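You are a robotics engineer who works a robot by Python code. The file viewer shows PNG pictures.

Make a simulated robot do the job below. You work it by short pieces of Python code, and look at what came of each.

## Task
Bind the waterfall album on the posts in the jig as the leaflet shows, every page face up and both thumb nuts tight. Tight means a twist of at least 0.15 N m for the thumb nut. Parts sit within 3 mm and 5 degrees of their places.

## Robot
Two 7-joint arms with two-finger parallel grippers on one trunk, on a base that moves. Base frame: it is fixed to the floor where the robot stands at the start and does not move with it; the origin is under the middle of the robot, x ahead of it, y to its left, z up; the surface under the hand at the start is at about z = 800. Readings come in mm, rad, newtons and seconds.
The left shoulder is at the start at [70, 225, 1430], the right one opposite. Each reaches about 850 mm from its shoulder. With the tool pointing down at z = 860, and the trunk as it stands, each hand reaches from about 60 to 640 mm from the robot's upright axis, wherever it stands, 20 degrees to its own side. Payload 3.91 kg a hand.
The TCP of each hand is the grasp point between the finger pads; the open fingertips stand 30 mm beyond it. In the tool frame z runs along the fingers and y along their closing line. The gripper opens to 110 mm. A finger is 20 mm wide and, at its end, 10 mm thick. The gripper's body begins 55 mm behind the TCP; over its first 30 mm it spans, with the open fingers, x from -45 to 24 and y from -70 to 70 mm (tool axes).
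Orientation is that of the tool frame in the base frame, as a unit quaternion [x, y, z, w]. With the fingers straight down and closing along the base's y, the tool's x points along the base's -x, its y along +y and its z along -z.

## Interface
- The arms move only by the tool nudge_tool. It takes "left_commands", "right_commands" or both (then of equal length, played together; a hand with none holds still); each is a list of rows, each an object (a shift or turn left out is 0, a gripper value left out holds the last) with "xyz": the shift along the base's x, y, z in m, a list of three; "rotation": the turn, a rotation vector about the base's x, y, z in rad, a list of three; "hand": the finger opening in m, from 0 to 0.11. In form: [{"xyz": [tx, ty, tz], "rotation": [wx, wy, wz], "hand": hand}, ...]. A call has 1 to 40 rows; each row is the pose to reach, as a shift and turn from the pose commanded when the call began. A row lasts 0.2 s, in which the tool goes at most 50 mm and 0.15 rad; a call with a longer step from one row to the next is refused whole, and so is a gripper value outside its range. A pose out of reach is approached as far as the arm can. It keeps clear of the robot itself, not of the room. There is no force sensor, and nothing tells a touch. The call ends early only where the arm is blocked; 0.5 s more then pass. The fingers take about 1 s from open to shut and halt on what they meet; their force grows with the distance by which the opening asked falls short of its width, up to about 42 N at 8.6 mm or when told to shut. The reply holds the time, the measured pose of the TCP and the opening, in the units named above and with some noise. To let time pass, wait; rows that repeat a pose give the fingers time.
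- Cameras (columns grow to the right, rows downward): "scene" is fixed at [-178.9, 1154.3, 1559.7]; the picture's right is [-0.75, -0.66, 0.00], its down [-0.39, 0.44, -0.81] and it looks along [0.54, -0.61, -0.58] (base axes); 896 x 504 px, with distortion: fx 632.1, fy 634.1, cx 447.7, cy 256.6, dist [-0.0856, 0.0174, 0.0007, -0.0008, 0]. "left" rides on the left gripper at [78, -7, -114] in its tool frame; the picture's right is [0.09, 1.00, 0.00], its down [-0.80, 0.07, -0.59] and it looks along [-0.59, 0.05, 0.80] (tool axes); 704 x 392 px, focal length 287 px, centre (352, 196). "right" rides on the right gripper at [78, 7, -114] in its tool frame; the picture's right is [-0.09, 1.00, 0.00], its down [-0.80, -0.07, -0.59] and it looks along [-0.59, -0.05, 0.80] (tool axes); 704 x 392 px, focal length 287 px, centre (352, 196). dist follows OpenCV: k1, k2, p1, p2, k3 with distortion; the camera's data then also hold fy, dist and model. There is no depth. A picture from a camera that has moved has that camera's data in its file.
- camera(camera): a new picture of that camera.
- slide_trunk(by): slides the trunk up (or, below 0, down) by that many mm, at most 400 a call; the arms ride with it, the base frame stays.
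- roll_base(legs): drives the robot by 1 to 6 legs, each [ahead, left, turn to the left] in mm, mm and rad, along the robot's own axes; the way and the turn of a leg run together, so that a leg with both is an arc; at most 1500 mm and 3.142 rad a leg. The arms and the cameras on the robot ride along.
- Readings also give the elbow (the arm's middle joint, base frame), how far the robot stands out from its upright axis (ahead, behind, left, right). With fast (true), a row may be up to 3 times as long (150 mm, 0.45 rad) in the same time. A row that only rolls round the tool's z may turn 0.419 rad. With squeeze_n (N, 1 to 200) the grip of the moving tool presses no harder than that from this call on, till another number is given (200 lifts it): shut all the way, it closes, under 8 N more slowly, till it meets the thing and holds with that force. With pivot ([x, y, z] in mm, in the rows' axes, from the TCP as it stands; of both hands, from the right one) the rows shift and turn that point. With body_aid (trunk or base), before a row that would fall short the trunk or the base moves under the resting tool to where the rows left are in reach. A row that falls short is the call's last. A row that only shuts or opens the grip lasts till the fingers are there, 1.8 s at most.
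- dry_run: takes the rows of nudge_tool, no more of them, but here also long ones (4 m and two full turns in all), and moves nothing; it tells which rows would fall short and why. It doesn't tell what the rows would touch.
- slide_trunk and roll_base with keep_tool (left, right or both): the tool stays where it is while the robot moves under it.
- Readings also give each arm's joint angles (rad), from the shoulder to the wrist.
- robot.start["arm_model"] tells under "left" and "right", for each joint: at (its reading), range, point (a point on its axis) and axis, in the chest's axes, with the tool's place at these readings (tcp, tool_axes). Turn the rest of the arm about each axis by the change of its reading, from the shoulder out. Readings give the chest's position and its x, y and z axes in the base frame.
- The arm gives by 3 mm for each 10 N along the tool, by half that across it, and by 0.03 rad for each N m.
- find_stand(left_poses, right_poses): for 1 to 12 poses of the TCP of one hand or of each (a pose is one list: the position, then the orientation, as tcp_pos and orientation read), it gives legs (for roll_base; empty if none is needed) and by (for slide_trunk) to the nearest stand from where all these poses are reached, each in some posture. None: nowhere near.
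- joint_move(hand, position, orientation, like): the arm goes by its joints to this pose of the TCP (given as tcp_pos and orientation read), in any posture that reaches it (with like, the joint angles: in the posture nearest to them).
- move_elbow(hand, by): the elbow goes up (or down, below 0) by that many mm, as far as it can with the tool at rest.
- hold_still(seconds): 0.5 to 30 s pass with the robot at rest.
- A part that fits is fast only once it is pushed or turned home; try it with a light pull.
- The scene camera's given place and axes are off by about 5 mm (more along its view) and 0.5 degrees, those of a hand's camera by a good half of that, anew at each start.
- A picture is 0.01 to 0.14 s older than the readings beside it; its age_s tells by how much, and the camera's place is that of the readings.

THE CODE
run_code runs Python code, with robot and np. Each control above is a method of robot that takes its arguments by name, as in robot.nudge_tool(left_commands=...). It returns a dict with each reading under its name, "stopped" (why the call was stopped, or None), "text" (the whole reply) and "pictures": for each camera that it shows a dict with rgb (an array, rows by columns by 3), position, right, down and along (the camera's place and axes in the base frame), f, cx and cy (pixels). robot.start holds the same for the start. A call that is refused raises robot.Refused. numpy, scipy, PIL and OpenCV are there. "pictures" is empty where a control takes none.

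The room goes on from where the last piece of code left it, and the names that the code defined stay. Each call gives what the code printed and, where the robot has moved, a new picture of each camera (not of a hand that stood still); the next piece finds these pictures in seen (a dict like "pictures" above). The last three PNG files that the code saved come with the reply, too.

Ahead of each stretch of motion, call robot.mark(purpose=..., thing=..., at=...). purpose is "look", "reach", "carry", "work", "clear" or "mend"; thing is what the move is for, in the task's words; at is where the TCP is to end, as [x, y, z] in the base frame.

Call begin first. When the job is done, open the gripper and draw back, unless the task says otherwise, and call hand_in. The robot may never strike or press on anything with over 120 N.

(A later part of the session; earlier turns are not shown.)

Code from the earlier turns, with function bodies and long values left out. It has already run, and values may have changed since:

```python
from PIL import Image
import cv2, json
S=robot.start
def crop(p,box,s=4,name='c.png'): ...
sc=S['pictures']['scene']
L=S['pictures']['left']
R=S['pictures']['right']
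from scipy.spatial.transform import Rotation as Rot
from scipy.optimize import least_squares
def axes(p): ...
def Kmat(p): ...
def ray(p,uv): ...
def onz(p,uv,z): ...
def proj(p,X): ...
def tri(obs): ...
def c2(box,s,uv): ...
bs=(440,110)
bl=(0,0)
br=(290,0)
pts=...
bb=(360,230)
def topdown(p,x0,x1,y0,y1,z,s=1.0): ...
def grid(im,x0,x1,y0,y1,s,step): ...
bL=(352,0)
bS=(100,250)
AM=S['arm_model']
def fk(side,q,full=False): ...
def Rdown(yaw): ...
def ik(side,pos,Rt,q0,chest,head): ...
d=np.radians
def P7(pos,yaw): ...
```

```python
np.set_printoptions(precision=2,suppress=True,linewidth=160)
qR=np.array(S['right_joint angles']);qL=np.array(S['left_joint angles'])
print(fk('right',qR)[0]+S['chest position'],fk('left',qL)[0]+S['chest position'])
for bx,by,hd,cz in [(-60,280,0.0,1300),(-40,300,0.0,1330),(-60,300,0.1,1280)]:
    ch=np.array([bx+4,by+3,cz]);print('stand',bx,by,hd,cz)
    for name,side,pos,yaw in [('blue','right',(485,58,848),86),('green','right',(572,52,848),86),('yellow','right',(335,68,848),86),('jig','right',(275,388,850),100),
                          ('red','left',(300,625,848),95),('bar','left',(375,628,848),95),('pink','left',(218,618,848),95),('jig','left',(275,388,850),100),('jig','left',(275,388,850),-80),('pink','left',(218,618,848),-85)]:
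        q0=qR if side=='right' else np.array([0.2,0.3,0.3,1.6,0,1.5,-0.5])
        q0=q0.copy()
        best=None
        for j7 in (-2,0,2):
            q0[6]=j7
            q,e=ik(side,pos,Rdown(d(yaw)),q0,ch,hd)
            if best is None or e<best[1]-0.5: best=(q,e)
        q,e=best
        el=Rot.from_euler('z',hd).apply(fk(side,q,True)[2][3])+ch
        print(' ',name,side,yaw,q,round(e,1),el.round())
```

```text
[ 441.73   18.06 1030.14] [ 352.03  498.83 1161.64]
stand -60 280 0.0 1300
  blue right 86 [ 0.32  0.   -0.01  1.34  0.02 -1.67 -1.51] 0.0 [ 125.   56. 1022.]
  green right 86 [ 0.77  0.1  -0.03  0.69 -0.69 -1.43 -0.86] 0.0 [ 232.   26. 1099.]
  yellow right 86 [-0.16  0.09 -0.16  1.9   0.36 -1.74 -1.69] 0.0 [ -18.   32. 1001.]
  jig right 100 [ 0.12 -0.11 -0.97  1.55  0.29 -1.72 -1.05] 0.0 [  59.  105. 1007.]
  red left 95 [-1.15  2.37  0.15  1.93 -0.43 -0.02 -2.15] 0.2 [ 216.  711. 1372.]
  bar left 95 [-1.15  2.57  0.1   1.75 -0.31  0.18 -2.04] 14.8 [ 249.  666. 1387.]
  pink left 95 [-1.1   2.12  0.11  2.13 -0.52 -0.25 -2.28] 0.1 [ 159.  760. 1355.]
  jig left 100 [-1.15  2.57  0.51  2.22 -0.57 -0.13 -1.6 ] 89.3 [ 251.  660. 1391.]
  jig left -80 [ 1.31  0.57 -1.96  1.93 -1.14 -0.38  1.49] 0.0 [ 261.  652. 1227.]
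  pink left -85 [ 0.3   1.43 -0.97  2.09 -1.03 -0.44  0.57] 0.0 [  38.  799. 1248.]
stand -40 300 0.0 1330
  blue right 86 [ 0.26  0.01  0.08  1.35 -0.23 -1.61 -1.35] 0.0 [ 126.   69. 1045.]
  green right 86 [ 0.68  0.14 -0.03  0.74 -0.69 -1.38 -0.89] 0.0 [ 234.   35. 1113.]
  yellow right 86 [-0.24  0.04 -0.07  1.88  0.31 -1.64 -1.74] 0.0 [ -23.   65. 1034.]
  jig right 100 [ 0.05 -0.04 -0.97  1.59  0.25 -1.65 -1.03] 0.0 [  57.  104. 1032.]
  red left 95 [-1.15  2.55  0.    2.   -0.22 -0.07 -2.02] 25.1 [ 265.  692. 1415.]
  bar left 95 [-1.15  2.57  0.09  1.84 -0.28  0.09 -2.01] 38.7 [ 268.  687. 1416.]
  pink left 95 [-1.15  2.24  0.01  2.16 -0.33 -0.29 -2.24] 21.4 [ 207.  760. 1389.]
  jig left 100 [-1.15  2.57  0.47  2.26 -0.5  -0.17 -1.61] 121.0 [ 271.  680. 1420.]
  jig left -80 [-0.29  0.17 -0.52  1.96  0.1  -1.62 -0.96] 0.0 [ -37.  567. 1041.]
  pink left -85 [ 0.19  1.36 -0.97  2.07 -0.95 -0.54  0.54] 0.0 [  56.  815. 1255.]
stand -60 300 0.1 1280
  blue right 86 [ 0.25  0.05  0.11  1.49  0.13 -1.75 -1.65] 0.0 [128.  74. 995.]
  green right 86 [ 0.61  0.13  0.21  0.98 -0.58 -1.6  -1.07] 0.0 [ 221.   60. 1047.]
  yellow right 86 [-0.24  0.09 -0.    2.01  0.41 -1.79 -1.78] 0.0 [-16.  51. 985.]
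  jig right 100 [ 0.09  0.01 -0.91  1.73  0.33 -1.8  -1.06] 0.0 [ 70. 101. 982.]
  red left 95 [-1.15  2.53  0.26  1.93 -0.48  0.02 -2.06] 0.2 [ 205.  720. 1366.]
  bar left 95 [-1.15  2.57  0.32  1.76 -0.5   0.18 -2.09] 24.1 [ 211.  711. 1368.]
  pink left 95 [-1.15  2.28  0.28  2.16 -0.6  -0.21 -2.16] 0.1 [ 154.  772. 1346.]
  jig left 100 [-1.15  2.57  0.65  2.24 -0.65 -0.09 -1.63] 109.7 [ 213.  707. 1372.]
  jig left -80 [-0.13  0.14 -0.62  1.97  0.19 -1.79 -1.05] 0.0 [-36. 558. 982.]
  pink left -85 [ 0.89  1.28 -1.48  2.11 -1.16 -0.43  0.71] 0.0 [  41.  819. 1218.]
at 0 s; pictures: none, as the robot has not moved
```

```python
for bx,by,hd,cz in [(-40,300,0.0,1330),(-60,320,0.1,1330),(-50,320,0.0,1300)]:
    ch=np.array([bx+4,by+3,cz]);print('stand',bx,by,hd,cz)
    for name,side,pos,yaw in [('green','right',(572,52,848),86),('green up','right',(572,52,920),86),('jig','right',(275,388,850),100),('jig up','right',(275,388,920),100),('red','left',(300,625,848),95),('bar','left',(375,628,848),95),('pink','left',(218,618,848),95),('pink up','left',(218,618,930),95),('jig','left',(275,388,850),100),('jig up','left',(275,388,930),100),('wait','left',(300,625,1000),95)]:
        q0=np.array([0.0,0.2,-0.3,1.8,0,-1.6,1.5 if side=='left' else -1.3])
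        q,e=ik(side,pos,Rdown(d(yaw)),q0,ch,hd)
        el=Rot.from_euler('z',hd).apply(fk(side,q,True)[2][3])+ch
        print(' ',name,side,yaw,q,round(e,1),el.round())
print(robot.dry_run(left_commands=[{'xyz':[0,0,-0.1],'rotation':[0,0,1.6]}])['text'])
```

```text
stand -40 300 0.0 1330
  green right 86 [ 0.7   0.14 -0.04  0.72 -0.73 -1.37 -0.84] 0.0 [ 236.   33. 1116.]
  green up right 86 [ 0.62  0.04  0.14  1.03 -0.55 -1.67 -1.09] 0.0 [ 221.   61. 1098.]
  jig right 100 [ 0.04 -0.04 -0.94  1.59  0.15 -1.65 -0.95] 0.0 [  55.  103. 1032.]
  jig up right 100 [ 0.1  -0.03 -0.99  1.75  0.25 -1.85 -1.  ] 0.0 [  72.  102. 1033.]
  red left 95 [-0.28 -0.    0.16  1.9   0.66 -1.64  0.85] 0.0 [ -34.  528. 1037.]
  bar left 95 [-0.06  0.03  0.16  1.69  0.5  -1.66  1.  ] 0.0 [  34.  538. 1031.]
  pink left 95 [-0.51 -0.11  0.17  2.08  0.84 -1.56  0.61] 0.0 [ -99.  497. 1061.]
  pink up left 95 [-0.59  0.11  0.12  2.32  0.75 -1.81  0.89] 0.1 [-118.  562. 1072.]
  jig left 100 [-0.21  0.23 -0.69  1.93  0.66 -1.64  1.8 ] 0.0 [ -15.  580. 1039.]
  jig up left 100 [-0.13  0.31 -0.72  2.14  0.52 -1.88  2.  ] 0.1 [   9.  605. 1042.]
  wait left 95 [-0.22 -0.08  0.34  2.28  0.   -2.01  1.3 ] 14.5 [ -17.  508. 1034.]
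stand -60 320 0.1 1330
  green right 86 [ 0.66  0.23  0.09  0.73 -0.71 -1.38 -0.92] 0.0 [ 234.   52. 1113.]
  green up right 86 [ 0.61  0.12  0.26  1.04 -0.54 -1.67 -1.15] 0.0 [ 221.   79. 1097.]
  jig right 100 [-0.    0.03 -0.82  1.67  0.21 -1.66 -1.03] 0.0 [  46.  112. 1030.]
  jig up right 100 [ 0.06  0.04 -0.87  1.83  0.27 -1.86 -1.04] 0.0 [  64.  109. 1031.]
  red left 95 [-0.18  0.04 -0.02  1.81  0.54 -1.65  1.04] 0.0 [ -46.  560. 1032.]
  bar left 95 [ 0.06  0.03 -0.    1.57  0.41 -1.65  1.15] 0.0 [  26.  563. 1033.]
  pink left 95 [-0.44  0.03 -0.03  2.02  0.7  -1.6   0.89] 0.0 [-121.  548. 1050.]
  pink up left 95 [-0.44  0.19 -0.05  2.25  0.6  -1.84  1.11] 0.0 [-125.  596. 1056.]
  jig left 100 [-0.06  0.13 -0.79  1.78  0.62 -1.66  1.82] 0.0 [ -19.  576. 1031.]
  jig up left 100 [ 0.02  0.19 -0.81  1.99  0.48 -1.9   2.  ] 0.0 [   2.  596. 1034.]
  wait left 95 [-0.12 -0.02  0.13  2.17  0.   -2.01  1.42] 16.9 [ -28.  547. 1031.]
stand -50 320 0.0 1300
  green right 86 [ 0.73  0.15  0.04  0.74 -0.76 -1.45 -0.88] 0.0 [ 232.   49. 1092.]
  green up right 86 [ 0.65  0.04  0.13  1.07 -0.3  -1.73 -1.34] 0.0 [ 217.   79. 1074.]
  jig right 100 [ 0.05 -0.   -0.93  1.7   0.23 -1.74 -1.05] 0.0 [  48.  113. 1001.]
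  jig up right 100 [ 0.12 -0.01 -0.95  1.84  0.26 -1.93 -1.04] 0.1 [  68.  115. 1004.]
  red left 95 [-0.28  0.07  0.07  1.98  0.61 -1.73  1.01] 0.0 [ -44.  569. 1008.]
  bar left 95 [-0.04  0.07  0.08  1.76  0.48 -1.74  1.11] 0.0 [  28.  569. 1001.]
  pink left 95 [-0.55  0.04  0.04  2.18  0.8  -1.66  0.84] 0.0 [-119.  559. 1034.]
  pink up left 95 [-0.57  0.19  0.06  2.4   0.65 -1.9   1.08] 0.1 [-121.  604. 1042.]
  jig left 100 [-0.11  0.24 -0.76  1.96  0.61 -1.74  1.92] 0.0 [   2.  604. 1007.]
  jig up left 100 [-0.04  0.27 -0.74  2.15  0.45 -1.98  2.1 ] 0.1 [  24.  611. 1008.]
  wait left 95 [-0.23 -0.07  0.27  2.33  0.   -2.01  1.38] 34.5 [ -29.  531. 1004.]
left hand would fall short: row 1 (row 1: joint 7 at its end (1 is at the shoulder); short by 19.0 mm and 0.297 rad; another posture of the arm reaches the last pose; with body_aid the robot looks for a place from which the rows are in reach)
at 0 s; pictures: scene
```

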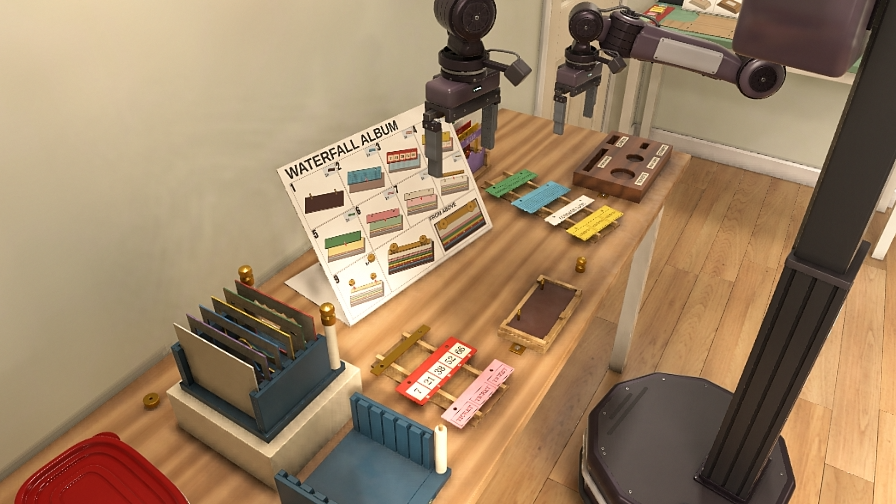

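```python
ch0=np.array(S['chest position'])
q1,e=ik('left',(366,306,1050),Rdown(d(92)),np.array([0.0,0.1,0.0,1.9,0.3,-1.7,1.2]),ch0,0)
print(q1,e)
for s in np.linspace(0,1,11):
    T,A,P=fk('left',qL+(q1-qL)*s,True);print((T+ch0).round(),A[:,2],(P[3]+ch0).round())
```

```text
[-0.21  0.14  0.09  2.11  0.44 -1.95  1.13] 0.05193645794414887
[ 352.  499. 1162.] [ 0.  0. -1.] [ 124.  461. 1610.]
[ 404.  460. 1123.] [ 0.24 -0.06 -0.97] [ 114.  494. 1558.]
[ 455.  421. 1109.] [ 0.48 -0.09 -0.88] [ 103.  516. 1500.]
[ 499.  393. 1113.] [ 0.67 -0.06 -0.74] [  91.  525. 1439.]
[ 528.  382. 1127.] [ 0.79  0.04 -0.61] [  79.  521. 1378.]
[ 539.  387. 1139.] [ 0.82  0.2  -0.53] [  67.  504. 1319.]
[ 530.  399. 1140.] [ 0.76  0.36 -0.54] [  56.  475. 1264.]
[ 502.  407. 1124.] [ 0.61  0.47 -0.64] [  46.  435. 1217.]
[ 461.  398. 1097.] [ 0.41  0.45 -0.79] [  38.  386. 1179.]
[ 413.  364. 1068.] [ 0.19  0.29 -0.94] [  32.  329. 1152.]
[ 366.  306. 1050.] [ 0.  0. -1.] [  29.  269. 1137.]
at 0 s; pictures: none, as the robot has not moved
```

```python
import time
LOG=[]
state={}
def keep(r):
    for k,v in r.items():
        if k not in('pictures','text'): state[k]=v
    if r.get('stopped'): print('STOPPED',r['stopped'])
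    return r
keep(S)
def snap(side,tag):
    r=keep(robot.camera(camera=side));p=r['pictures'][side]
    p=dict(p);p['tag']=tag;p['side']=side
    if side!='scene':
        p['tcp']=np.array(r[side+'_tcp_pos']);p['quat']=np.array(r[side+'_orientation']);p['open']=r[side+'_opening'];p['q']=np.array(r[side+'_joint angles'])
    LOG.append(p);return p
print(robot.camera(camera='left')['text'])
L0=snap('left','start');R0=snap('right','start')
robot.mark(purpose='reach',thing='red page',at=[300,625,1050])
r=keep(robot.joint_move(hand='left',position=[366,306,1050],orientation=list(map(float,Rdown(d(92)).as_quat())),like=list(map(float,q1))))
print(r['text'])
L1=snap('left','over jig');Image.fromarray(L1['rgb']).resize((1408,784),Image.LANCZOS).save('a.png')
```

```text
taken
Traceback (most recent call last):
  File "code9", line 18, in <module>
    L0=snap('left','start');R0=snap('right','start')
  File "code9", line 15, in snap
    p['tcp']=np.array(r[side+'_tcp_pos']);p['quat']=np.array(r[side+'_orientation']);p['open']=r[side+'_opening'];p['q']=np.array(r[side+'_joint angles'])
                      ~^^^^^^^^^^^^^^^^^
KeyError: 'left_tcp_pos'
at 0 s; pictures: none, as the robot has not moved
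```

```python
for i in range(3):
    r=robot.camera(camera='left');print({k:v for k,v in r.items() if k!='pictures'},{k:v for k,v in r['pictures']['left'].items() if k!='rgb'})
```

```text
{'stopped': None, 'text': 'taken', 'taken': ''} {'position': array([ 277.8,  495.6, 1271.4]), 'right': array([-0.09,  1.  , -0.  ]), 'down': array([0.8 , 0.07, 0.59]), 'along': array([ 0.59,  0.05, -0.8 ]), 'f': 286.7, 'cx': 352.0, 'cy': 196.0, 'age_s': 0.118}
{'stopped': None, 'text': 'taken', 'taken': ''} {'position': array([ 277.8,  495.6, 1271.4]), 'right': array([-0.09,  1.  , -0.  ]), 'down': array([0.8 , 0.07, 0.59]), 'along': array([ 0.59,  0.05, -0.8 ]), 'f': 286.7, 'cx': 352.0, 'cy': 196.0, 'age_s': 0.118}
{'stopped': None, 'text': 'taken', 'taken': ''} {'position': array([ 277.8,  495.6, 1271.4]), 'right': array([-0.09,  1.  , -0.  ]), 'down': array([0.8 , 0.07, 0.59]), 'along': array([ 0.59,  0.05, -0.8 ]), 'f': 286.7, 'cx': 352.0, 'cy': 196.0, 'age_s': 0.118}
at 0 s; pictures: none, as the robot has not moved
```

```python
def snap(side,tag):
    r=robot.camera(camera=side);p=dict(r['pictures'][side]);p['tag']=tag;p['side']=side
    if side!='scene':
        p['tcp']=np.array(state[side+'_tcp_pos']);p['quat']=np.array(state[side+'_orientation']);p['open']=state[side+'_opening'];p['q']=np.array(state[side+'_joint angles'])
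    LOG.append(p);return p
def show(p,name='a.png',s=2): Image.fromarray(p['rgb']).resize((int(p['rgb'].shape[1]*s),int(p['rgb'].shape[0]*s)),Image.LANCZOS).save(name)
L0=snap('left','start');R0=snap('right','start')
print(np.abs(L0['rgb'].astype(int)-L['rgb']).mean(), S['left_orientation'],S['left_tcp_pos'], repr(L0['along'].tolist()))
robot.mark(purpose='reach',thing='red page',at=[366,306,1050])
r=keep(robot.joint_move(hand='left',position=[366,306,1050],orientation=list(map(float,Rdown(d(92)).as_quat())),like=list(map(float,q1))))
print(r['text'])
L1=snap('left','over jig');show(L1)
```

```text
8.593542246444033 [0.001, 1.0, 0.0, -0.001] [356.6, 500.0, 1157.8] [0.5916, 0.0507, -0.8046]
clock: 5.2
left_tcp_pos: [365.6, 306.5, 1051.1]
left_orientation: [0.718, -0.696, 0.0, 0.002]
left_opening: 109.9
left_joint angles: [-0.216, 0.129, 0.103, 2.128, 0.41, -1.95, 1.143]
left_elbow: [22.6, 263.1, 1132.9]
right_tcp_pos: [443.8, 19.1, 1027.5]
right_orientation: [0.0, 1.0, 0.0, -0.002]
right_opening: 110.0
right_joint angles: [0.204, -0.127, -0.576, 1.595, 0.017, -1.836, 0.571]
right_elbow: [147.5, -175.9, 1142.1]
trunk travel left (down, up): [-925.0, 15.0]
robot x, y, heading: [-0.3, -1.0, -0.003]
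stands out: [495.0, 265.0, 356.0, 285.0]
chest position: [3.8, 1.5, 1428.9]
chest axes: [[1.0, 0.0, -0.0027], [0.0, 1.0, -0.0011], [0.0027, 0.0011, 1.0]]
at 5 s; pictures: scene, left, a.png
```

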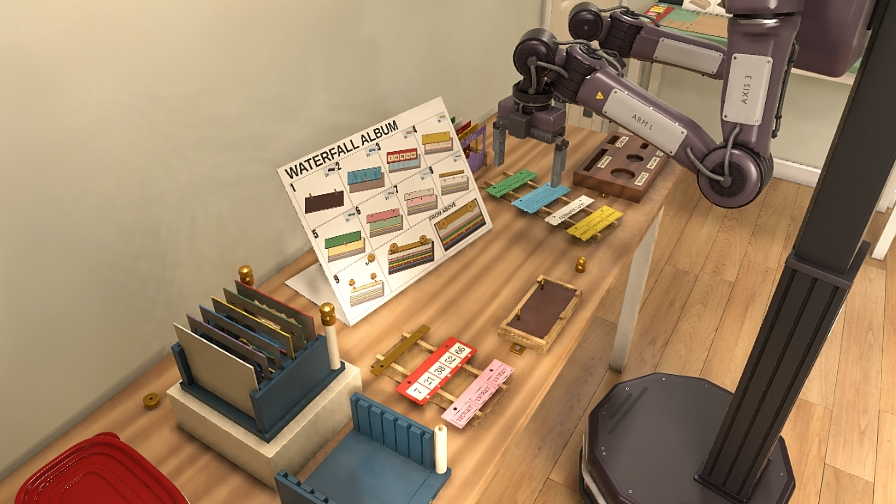

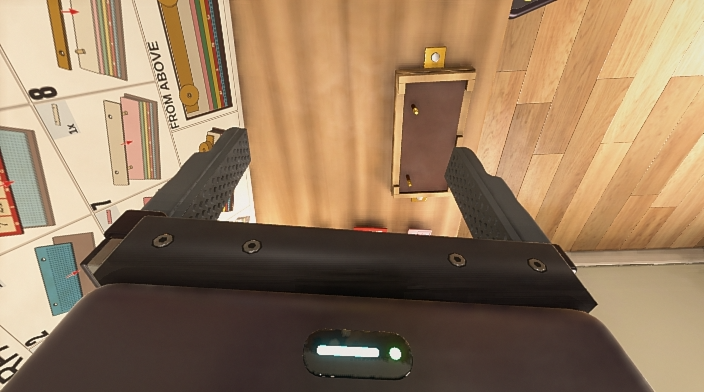

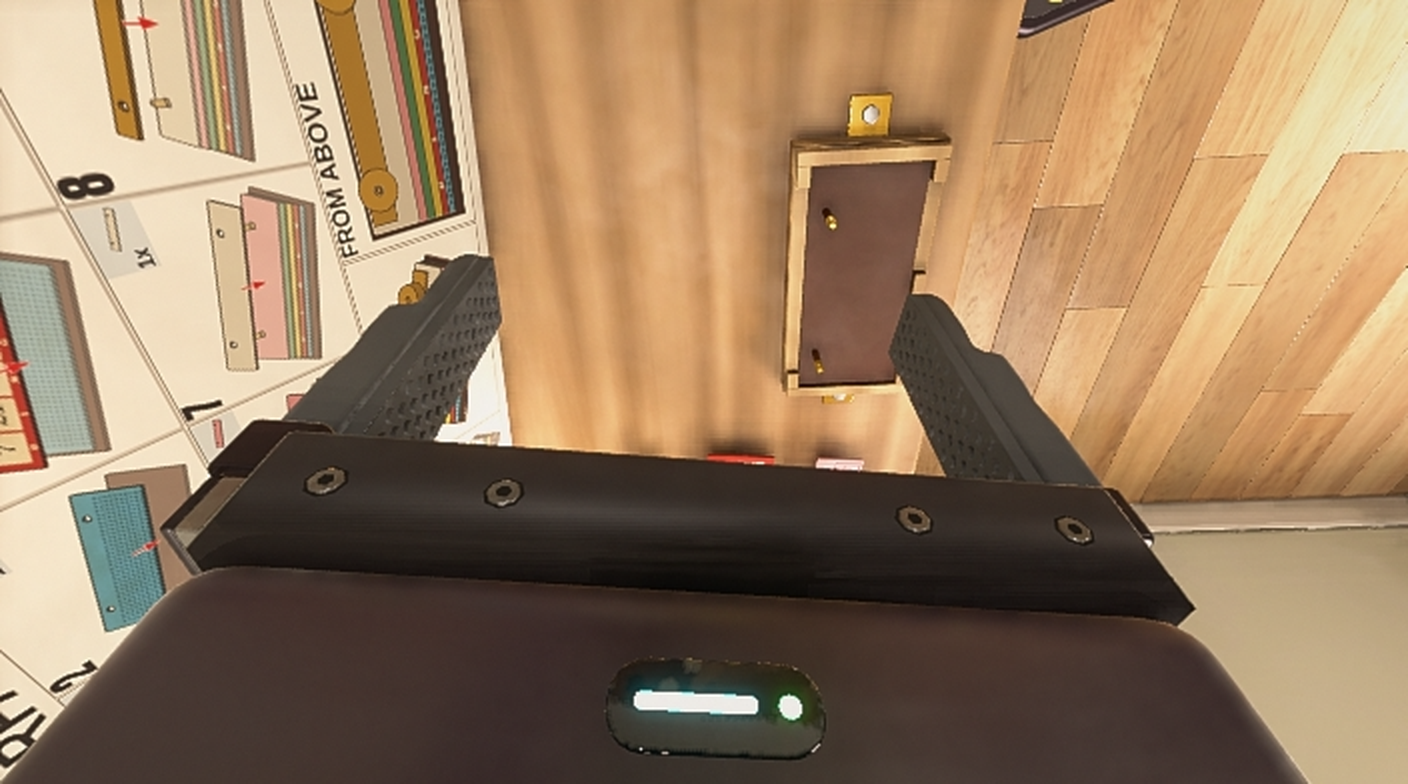

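```python
sc1=seen['scene']
crop(sc1,(400,90,500,200),8,'b.png')
robot.mark(purpose='reach',thing='blue page',at=[444,19,1027])
r=keep(robot.roll_base(legs=[[-42,302,0.053]],keep_tool='right'))
print(r['text'])
L2=snap('left','over rack');R2=snap('right','over rack');show(L2)
```

```text
clock: 7.3
left_tcp_pos: [357.8, 354.0, 1050.2]
left_orientation: [0.721, -0.693, 0.001, 0.0]
left_opening: 109.9
left_joint angles: [-0.216, 0.129, 0.105, 2.126, 0.41, -1.95, 1.143]
left_elbow: [18.7, 309.0, 1134.5]
right_tcp_pos: [443.3, 18.5, 1027.9]
right_orientation: [0.0, 1.0, 0.0, -0.002]
right_opening: 110.0
right_joint angles: [0.159, -0.082, -0.471, 1.674, -0.002, -1.852, 0.487]
right_elbow: [129.7, -146.5, 1135.7]
trunk travel left (down, up): [-925.0, 15.0]
robot x, y, heading: [-7.4, 41.9, 0.006]
stands out: [500.0, 265.0, 357.0, 282.0]
chest position: [-2.9, 45.8, 1431.0]
chest axes: [[1.0, 0.0074, -0.0026], [-0.0074, 1.0, -0.0014], [0.0026, 0.0014, 1.0]]
cut short: leg 1
at 7 s; pictures: scene, left, b.png, a.png
```

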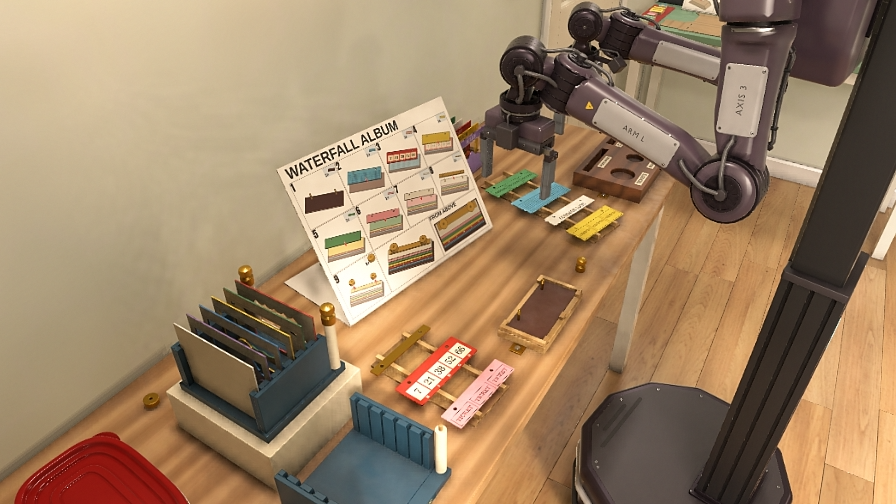

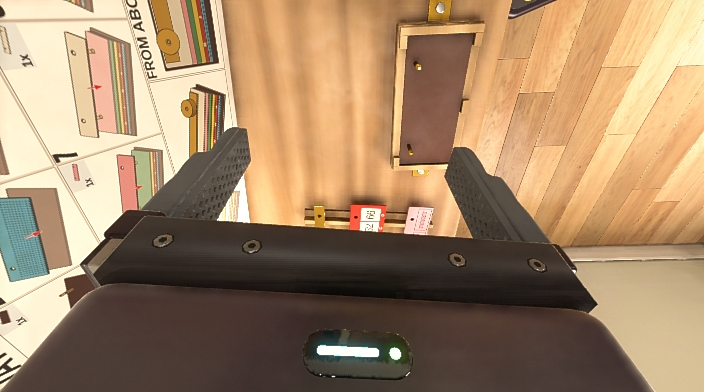

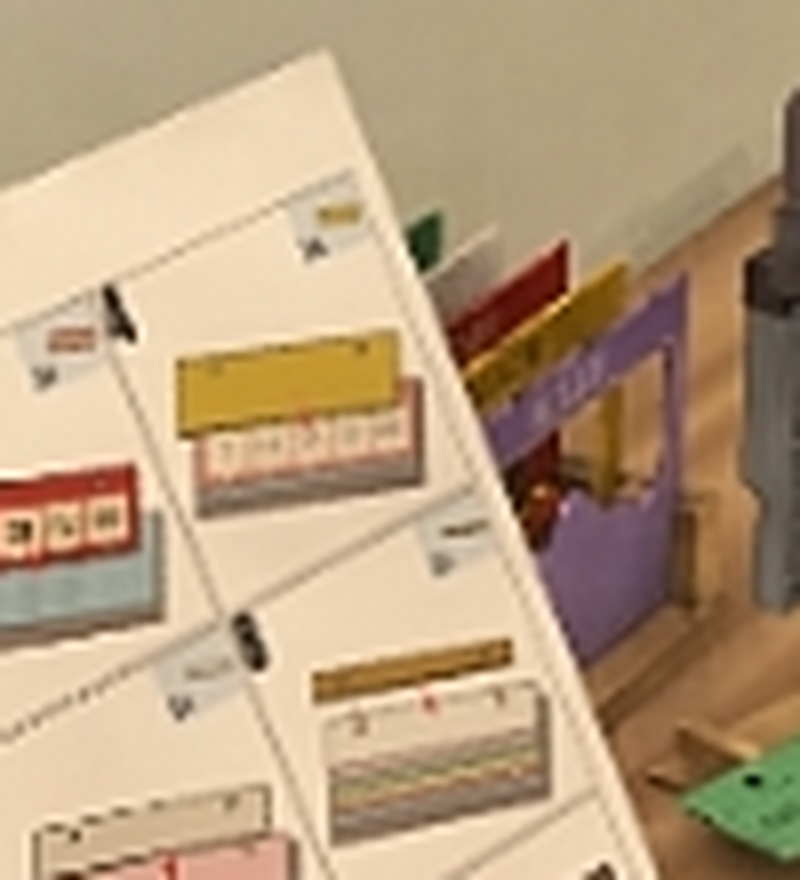

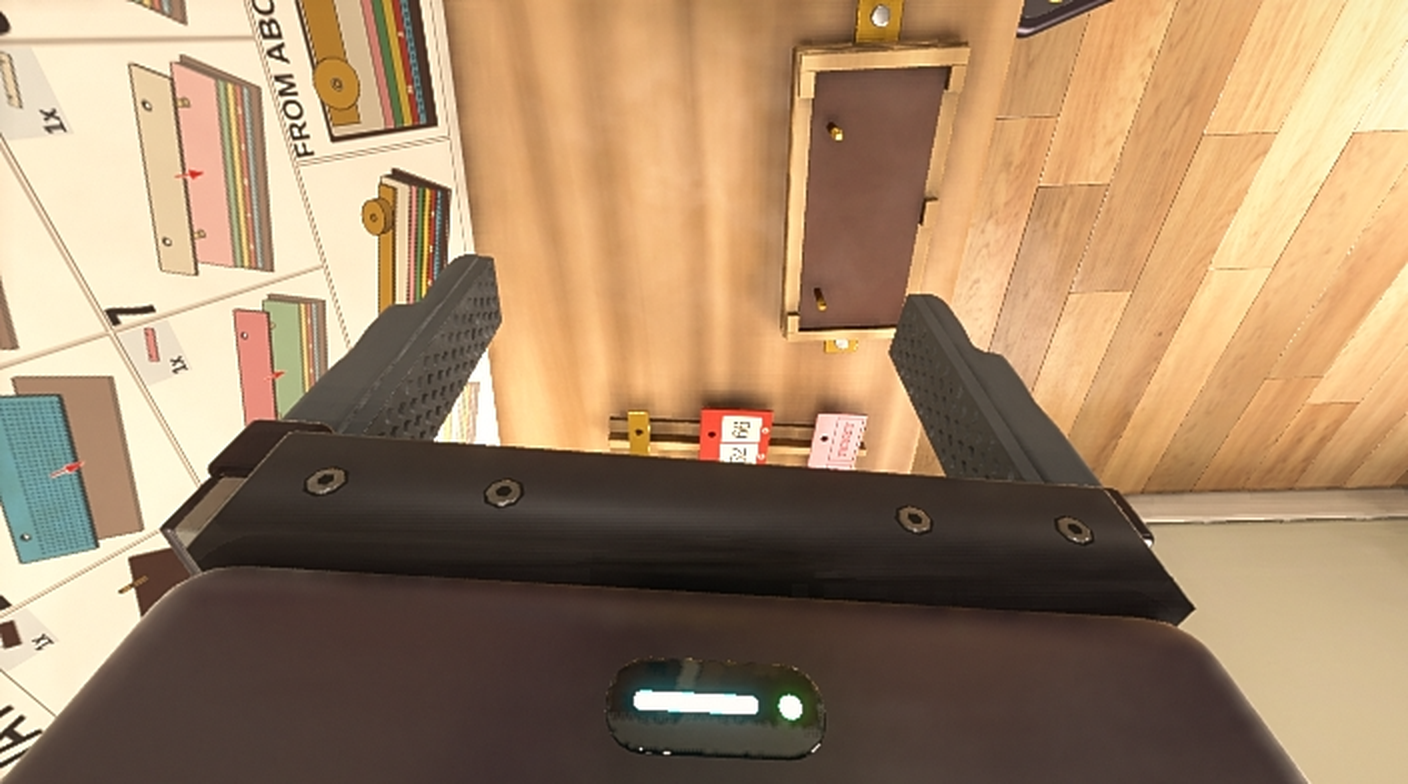

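```python
robot.mark(purpose='reach',thing='pages and jig',at=[400,295,1027])
r=keep(robot.roll_base(legs=[[-36,259,0.044]]))
print(r['text'])
L3=snap('left','over rack');R3=snap('right','over jig');show(L3);show(R3,'b.png')
```

```text
clock: 9.9
left_tcp_pos: [299.6, 619.7, 1050.5]
left_orientation: [0.735, -0.678, 0.001, 0.001]
left_opening: 109.9
left_joint angles: [-0.216, 0.129, 0.105, 2.126, 0.41, -1.95, 1.143]
left_elbow: [-36.2, 564.7, 1134.5]
right_tcp_pos: [401.1, 288.4, 1026.6]
right_orientation: [-0.02, 1.0, -0.001, -0.001]
right_opening: 110.0
right_joint angles: [0.159, -0.082, -0.471, 1.674, -0.002, -1.852, 0.487]
right_elbow: [96.5, 110.9, 1140.1]
trunk travel left (down, up): [-925.0, 15.0]
robot x, y, heading: [-53.0, 291.3, 0.054]
stands out: [500.0, 265.0, 357.0, 282.0]
chest position: [-45.4, 296.8, 1429.1]
chest axes: [[0.9988, 0.0498, -0.0026], [-0.0498, 0.9988, -0.0015], [0.0025, 0.0016, 1.0]]
at 10 s; pictures: scene, right, left, a.png, b.png
```

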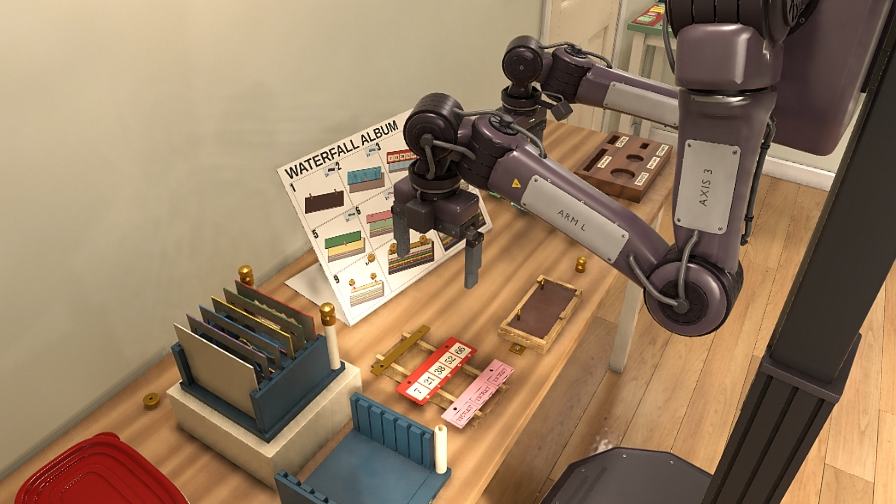

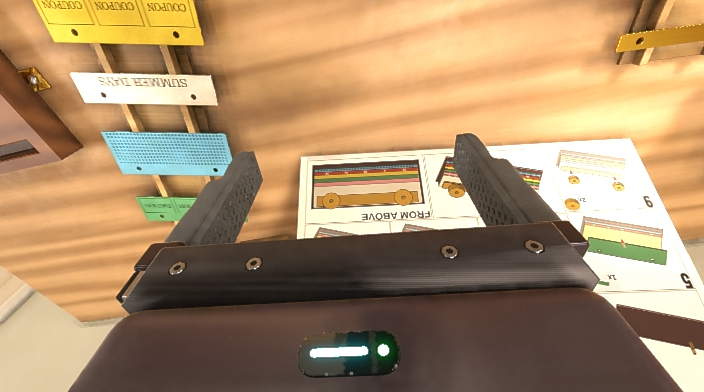

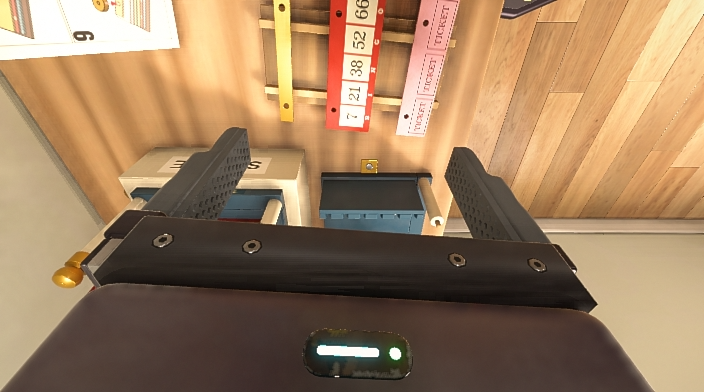

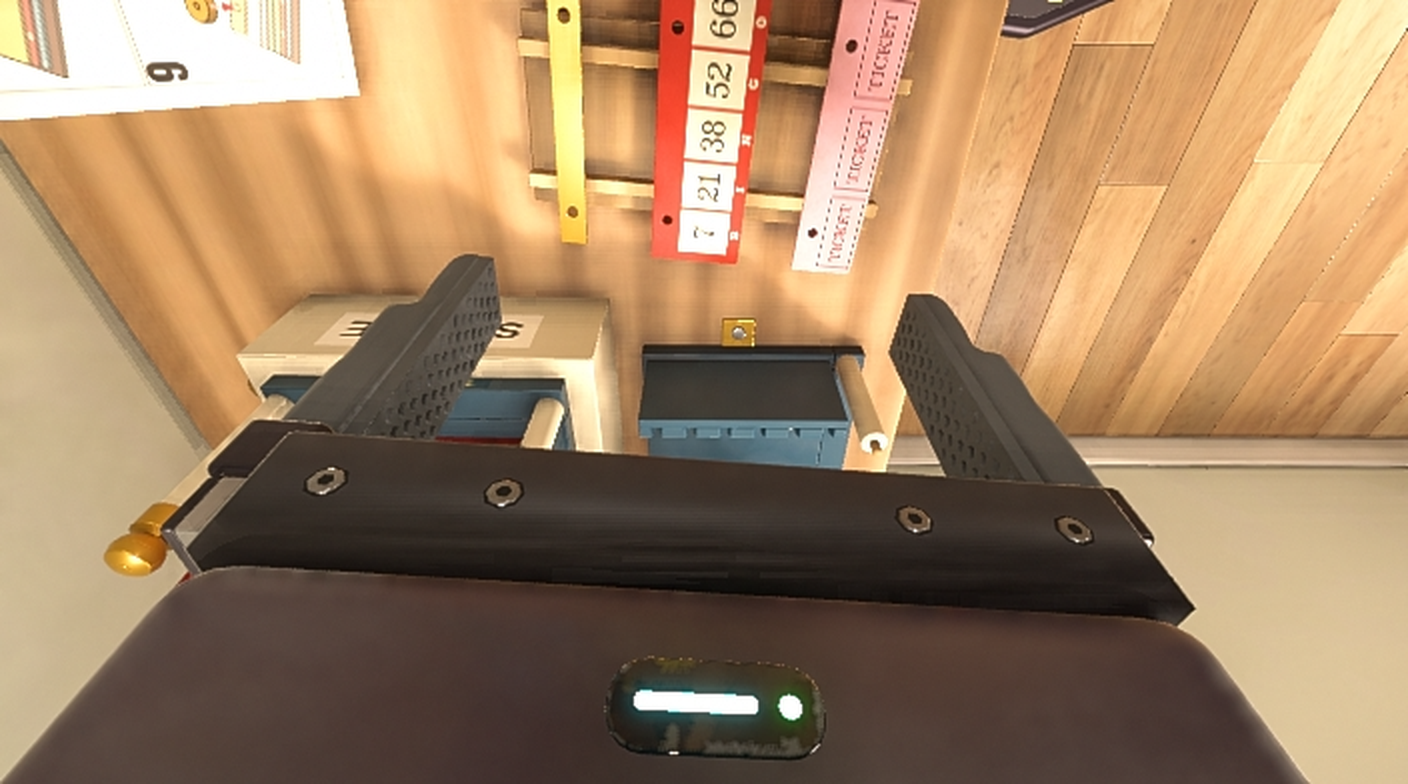

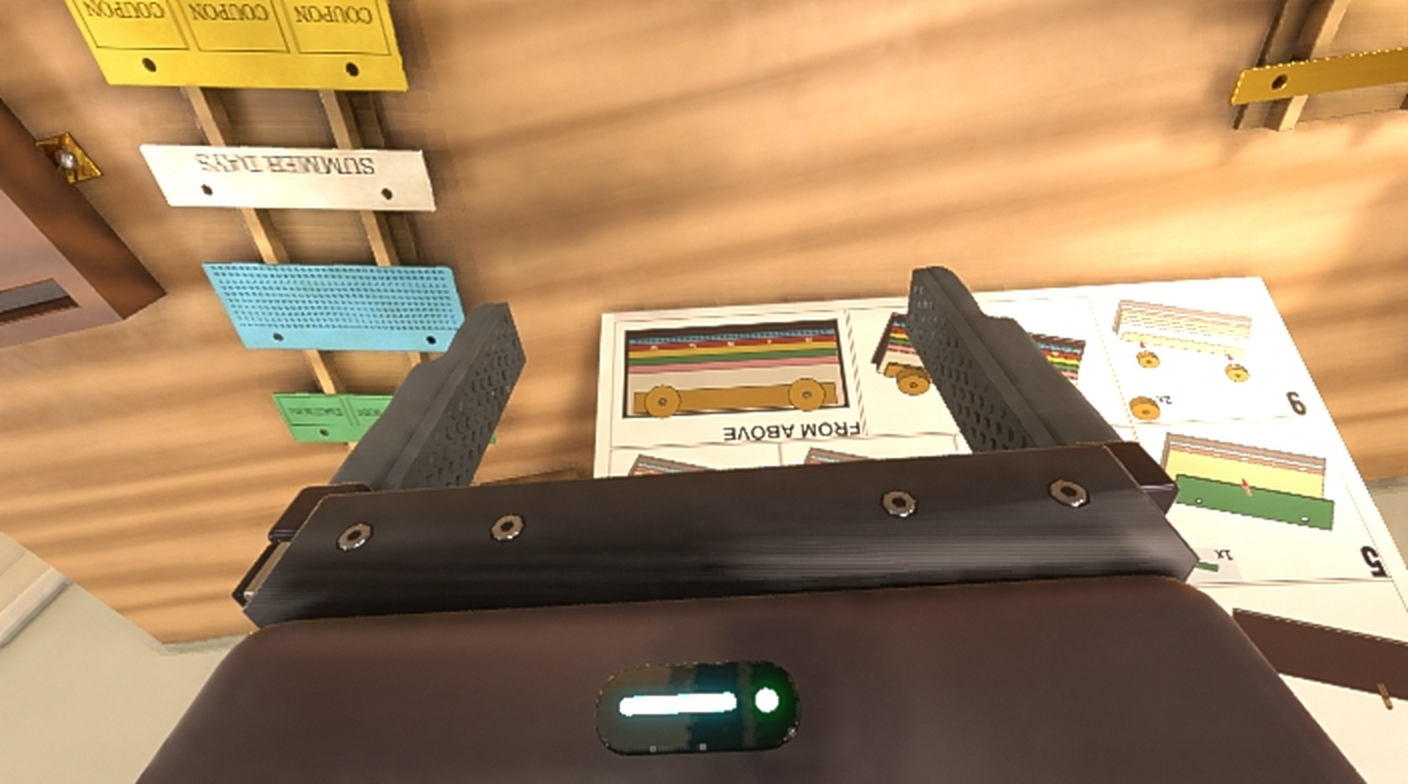

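```python
robot.mark(purpose='reach',thing='blue page',at=[401,288,927])
r=keep(robot.slide_trunk(by=-100))
print(r['text'])
L4=snap('left','over rack');R4=snap('right','low');show(L4);show(R4,'b.png')
```

```text
clock: 11.7
left_tcp_pos: [299.8, 619.9, 951.0]
left_orientation: [0.735, -0.678, 0.001, 0.001]
left_opening: 109.9
left_joint angles: [-0.216, 0.127, 0.106, 2.124, 0.412, -1.946, 1.14]
left_elbow: [-37.8, 559.1, 1039.6]
right_tcp_pos: [401.0, 288.1, 927.8]
right_orientation: [-0.02, 1.0, -0.001, -0.001]
right_opening: 110.0
right_joint angles: [0.159, -0.084, -0.469, 1.669, -0.009, -1.848, 0.49]
right_elbow: [93.6, 109.6, 1041.1]
trunk travel left (down, up): [-825.0, 115.0]
robot x, y, heading: [-52.9, 291.2, 0.052]
stands out: [500.0, 265.0, 357.0, 283.0]
chest position: [-45.3, 296.8, 1330.9]
chest axes: [[0.9988, 0.0496, -0.0025], [-0.0496, 0.9988, -0.001], [0.0025, 0.0011, 1.0]]
at 12 s; pictures: scene, right, left, a.png, b.png
```

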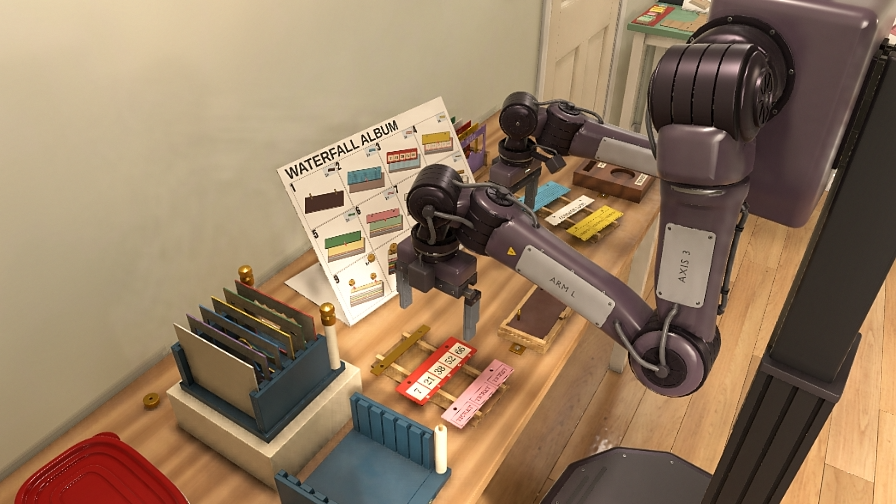

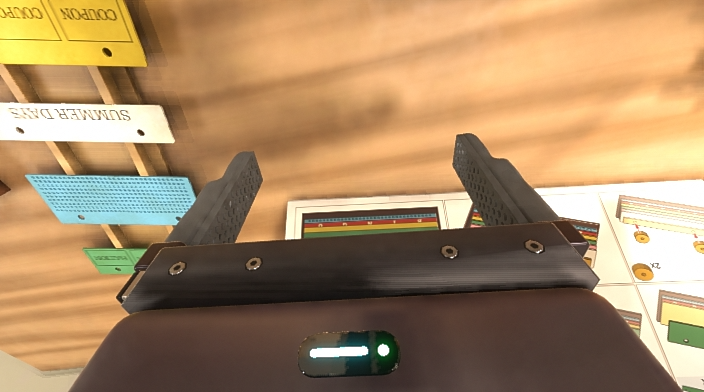

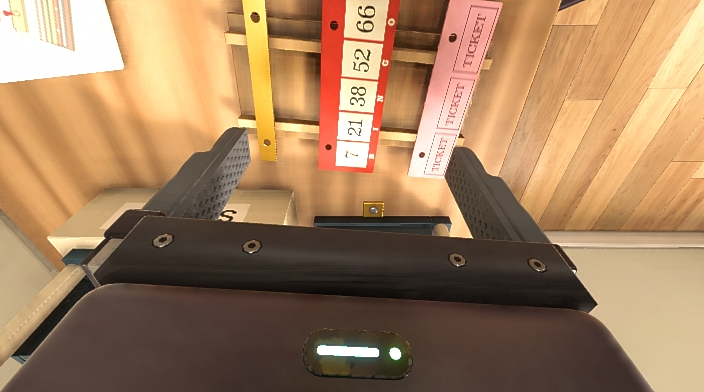

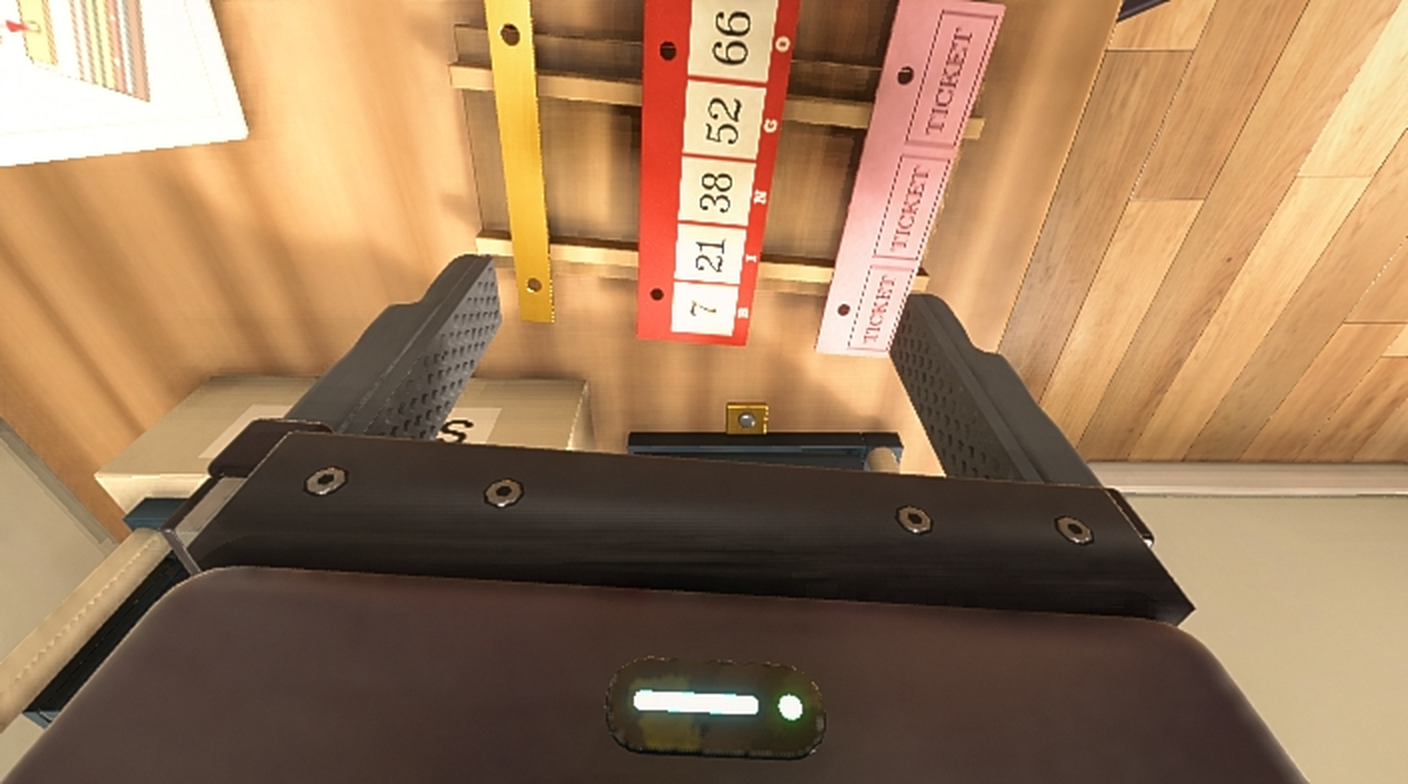

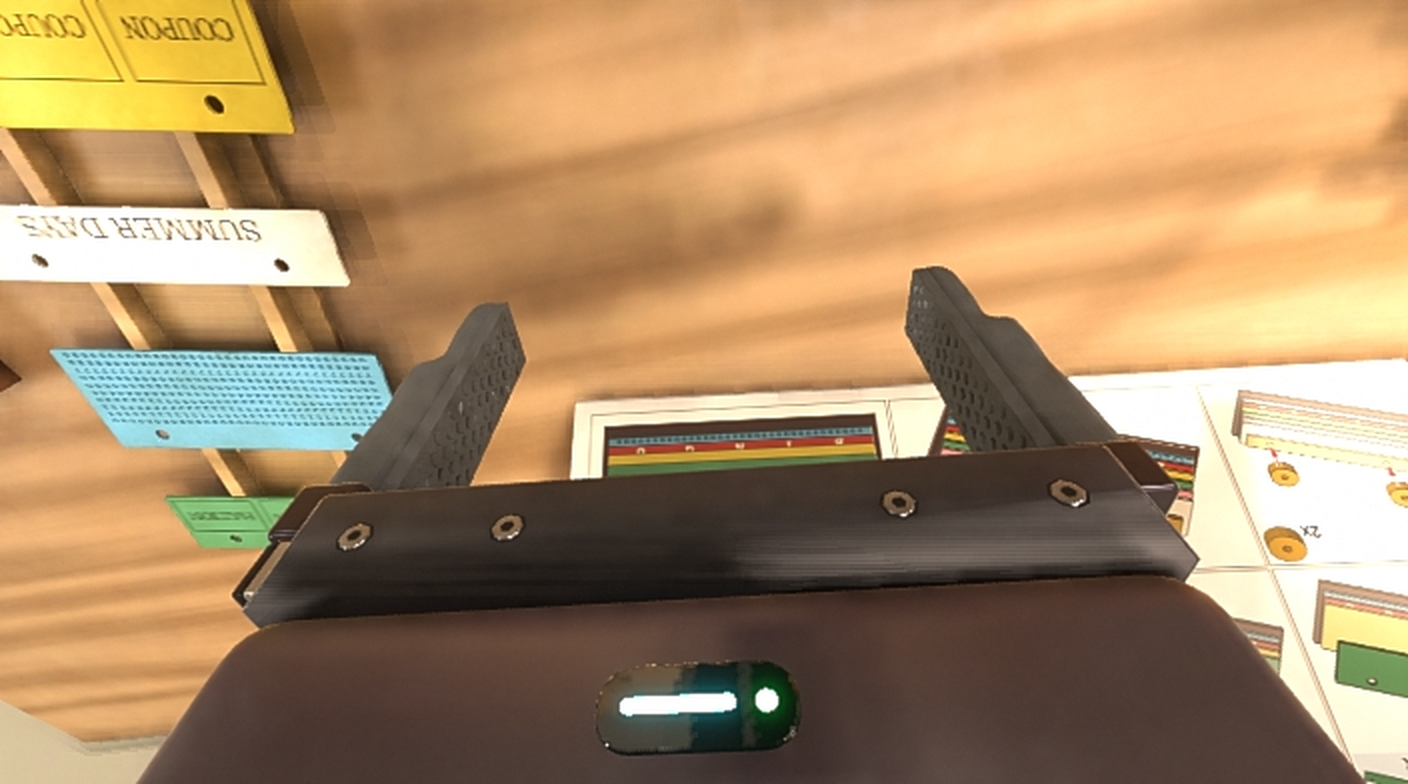

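```python
from scipy.spatial.transform import Slerp
CMD={}
def meas(side): return np.array(state[side+'_tcp_pos'],float),Rot.from_quat(state[side+'_orientation'])
def sync(side): CMD[side]=meas(side)
sync('left');sync('right')
def path(side,wps,v=40.,w=0.12,blend=0,ease=True):
    """wps: list of (pos,Rot or None,hand or None). smooth path, returns absolute poses per row"""
    p0,r0=CMD[side];P=[np.array(p0)];Rs=[r0];H=[None]
    for wp in wps:
        P.append(np.array(wp[0],float));Rs.append(wp[1] if wp[1] is not None else Rs[-1]);H.append(wp[2] if len(wp)>2 else None)
    seg=[max(np.linalg.norm(P[i+1]-P[i])/v,(Rs[i+1]*Rs[i].inv()).magnitude()/w,1e-3) for i in range(len(P)-1)]
    cum=np.r_[0,np.cumsum(seg)];T=cum[-1]
    n=max(1,int(np.ceil(T+(1.5 if (ease and T>1.5) else 0))))
    if ease and n>3:
        wt=np.ones(n);wt[0]=0.55;wt[-1]=0.35;wt[-2]=0.75
    else: wt=np.ones(n)
    ts=np.cumsum(wt)/wt.sum()*T
    sl=Slerp(cum,Rot.concatenate(Rs));P=np.array(P)
    def at(t): return np.array([np.interp(t,cum,P[:,k]) for k in range(3)])
    out=[]
    for t in ts:
        t=min(t,T);b=min(blend,t,T-t)
        pos=np.mean([at(t+x) for x in np.linspace(-b,b,9)],0)
        i=min(np.searchsorted(cum,t-1e-9),len(H)-1)
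        out.append((pos,sl(t),H[max(i,1)]))
    return out
def rows(side,poses):
    p0,r0=CMD[side];o=[]
    for p,r,h in poses:
        row={'xyz':[float(x) for x in (np.array(p)-p0)/1000],'rotation':[float(x) for x in (r*r0.inv()).as_rotvec()]}
        if h is not None: row['hand']=float(h)/1000
        o.append(row)
    return o
def run(left=None,right=None,dry=False,**kw):
    pl={k:list(v) for k,v in (('left',left),('right',right)) if v is not None}
    n=max(len(v) for v in pl.values())
    for k,v in pl.items(): v+= [(v[-1][0],v[-1][1],None)]*(n-len(v))
    args={k+'_commands':rows(k,v) for k,v in pl.items()}
    if dry:
        t=robot.dry_run(**args)['text'];print(t);return t
    r=keep(robot.nudge_tool(**args,**kw))
    extra=[l for l in r['text'].split('\n') if not l.startswith(('clock','left_','right_','trunk travel','robot x','stands out','chest'))]
    if extra: print('NOTE',extra)
    for k,v in pl.items():
        CMD[k]=(np.array(v[-1][0]),v[-1][1])
        p,rr=meas(k)
        print(k,'at',p,'err',p-CMD[k][0],'rot err deg',np.degrees((rr*CMD[k][1].inv()).as_rotvec()),'open',state[k+'_opening'],'q',np.array(state[k+'_joint angles']))
    return r
pp=path('right',[((480,57,895),Rdown(d(85.75)),80)])
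print(len(pp));run(right=pp,dry=True)
robot.mark(purpose='reach',thing='blue page',at=[480,57,895])
r=run(right=pp);print(r['text'],r['pictures'].keys())
R5=snap('right','over blue');show(R5)
```

```text
14
right hand would fall short: row 1, 2, 3, 4, 5, 6, 7, 8, 9, 10, 11, 12, 13, 14 (row 1: the arm would meet the robot's body; short by 8.0 mm and 0.052 rad; another posture of the arm reaches the last pose; with body_aid the robot looks for a place from which the rows are in reach)
NOTE ["right hand out of reach, approached as far as the arm can: row 1 (row 1: the arm would meet the robot's body; short by 7.0 mm and 0.052 rad)", "right joints allow a turn about the tool's z of: [3.316, 0.0]"]
right at [400.3 285.5 929.1] err [-79.7 228.5  34.1] rot err deg [ -0.35   0.01 -82.66] open 79.9 q [ 0.15 -0.08 -0.46  1.68 -0.02 -1.85  0.47]
clock: 13.2
left_tcp_pos: [299.9, 619.8, 950.5]
left_orientation: [0.735, -0.678, 0.001, 0.001]
left_opening: 109.9
left_joint angles: [-0.216, 0.127, 0.106, 2.122, 0.412, -1.944, 1.14]
left_elbow: [-37.8, 559.1, 1039.6]
right_tcp_pos: [400.3, 285.5, 929.1]
right_orientation: [-0.027, 1.0, -0.002, -0.002]
right_opening: 79.9
right_joint angles: [0.154, -0.08, -0.461, 1.679, -0.016, -1.854, 0.475]
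right_elbow: [91.5, 111.0, 1039.1]
right hand out of reach, approached as far as the arm can: row 1 (row 1: the arm would meet the robot's body; short by 7.0 mm and 0.052 rad)
right joints allow a turn about the tool's z of: [3.316, 0.0]
trunk travel left (down, up): [-825.0, 115.0]
robot x, y, heading: [-52.9, 291.2, 0.052]
stands out: [500.0, 265.0, 357.0, 283.0]
chest position: [-45.1, 296.7, 1330.8]
chest axes: [[0.9988, 0.0496, -0.0027], [-0.0496, 0.9988, -0.0009], [0.0026, 0.0011, 1.0]] dict_keys([])
at 13 s; pictures: scene, right, a.png
```

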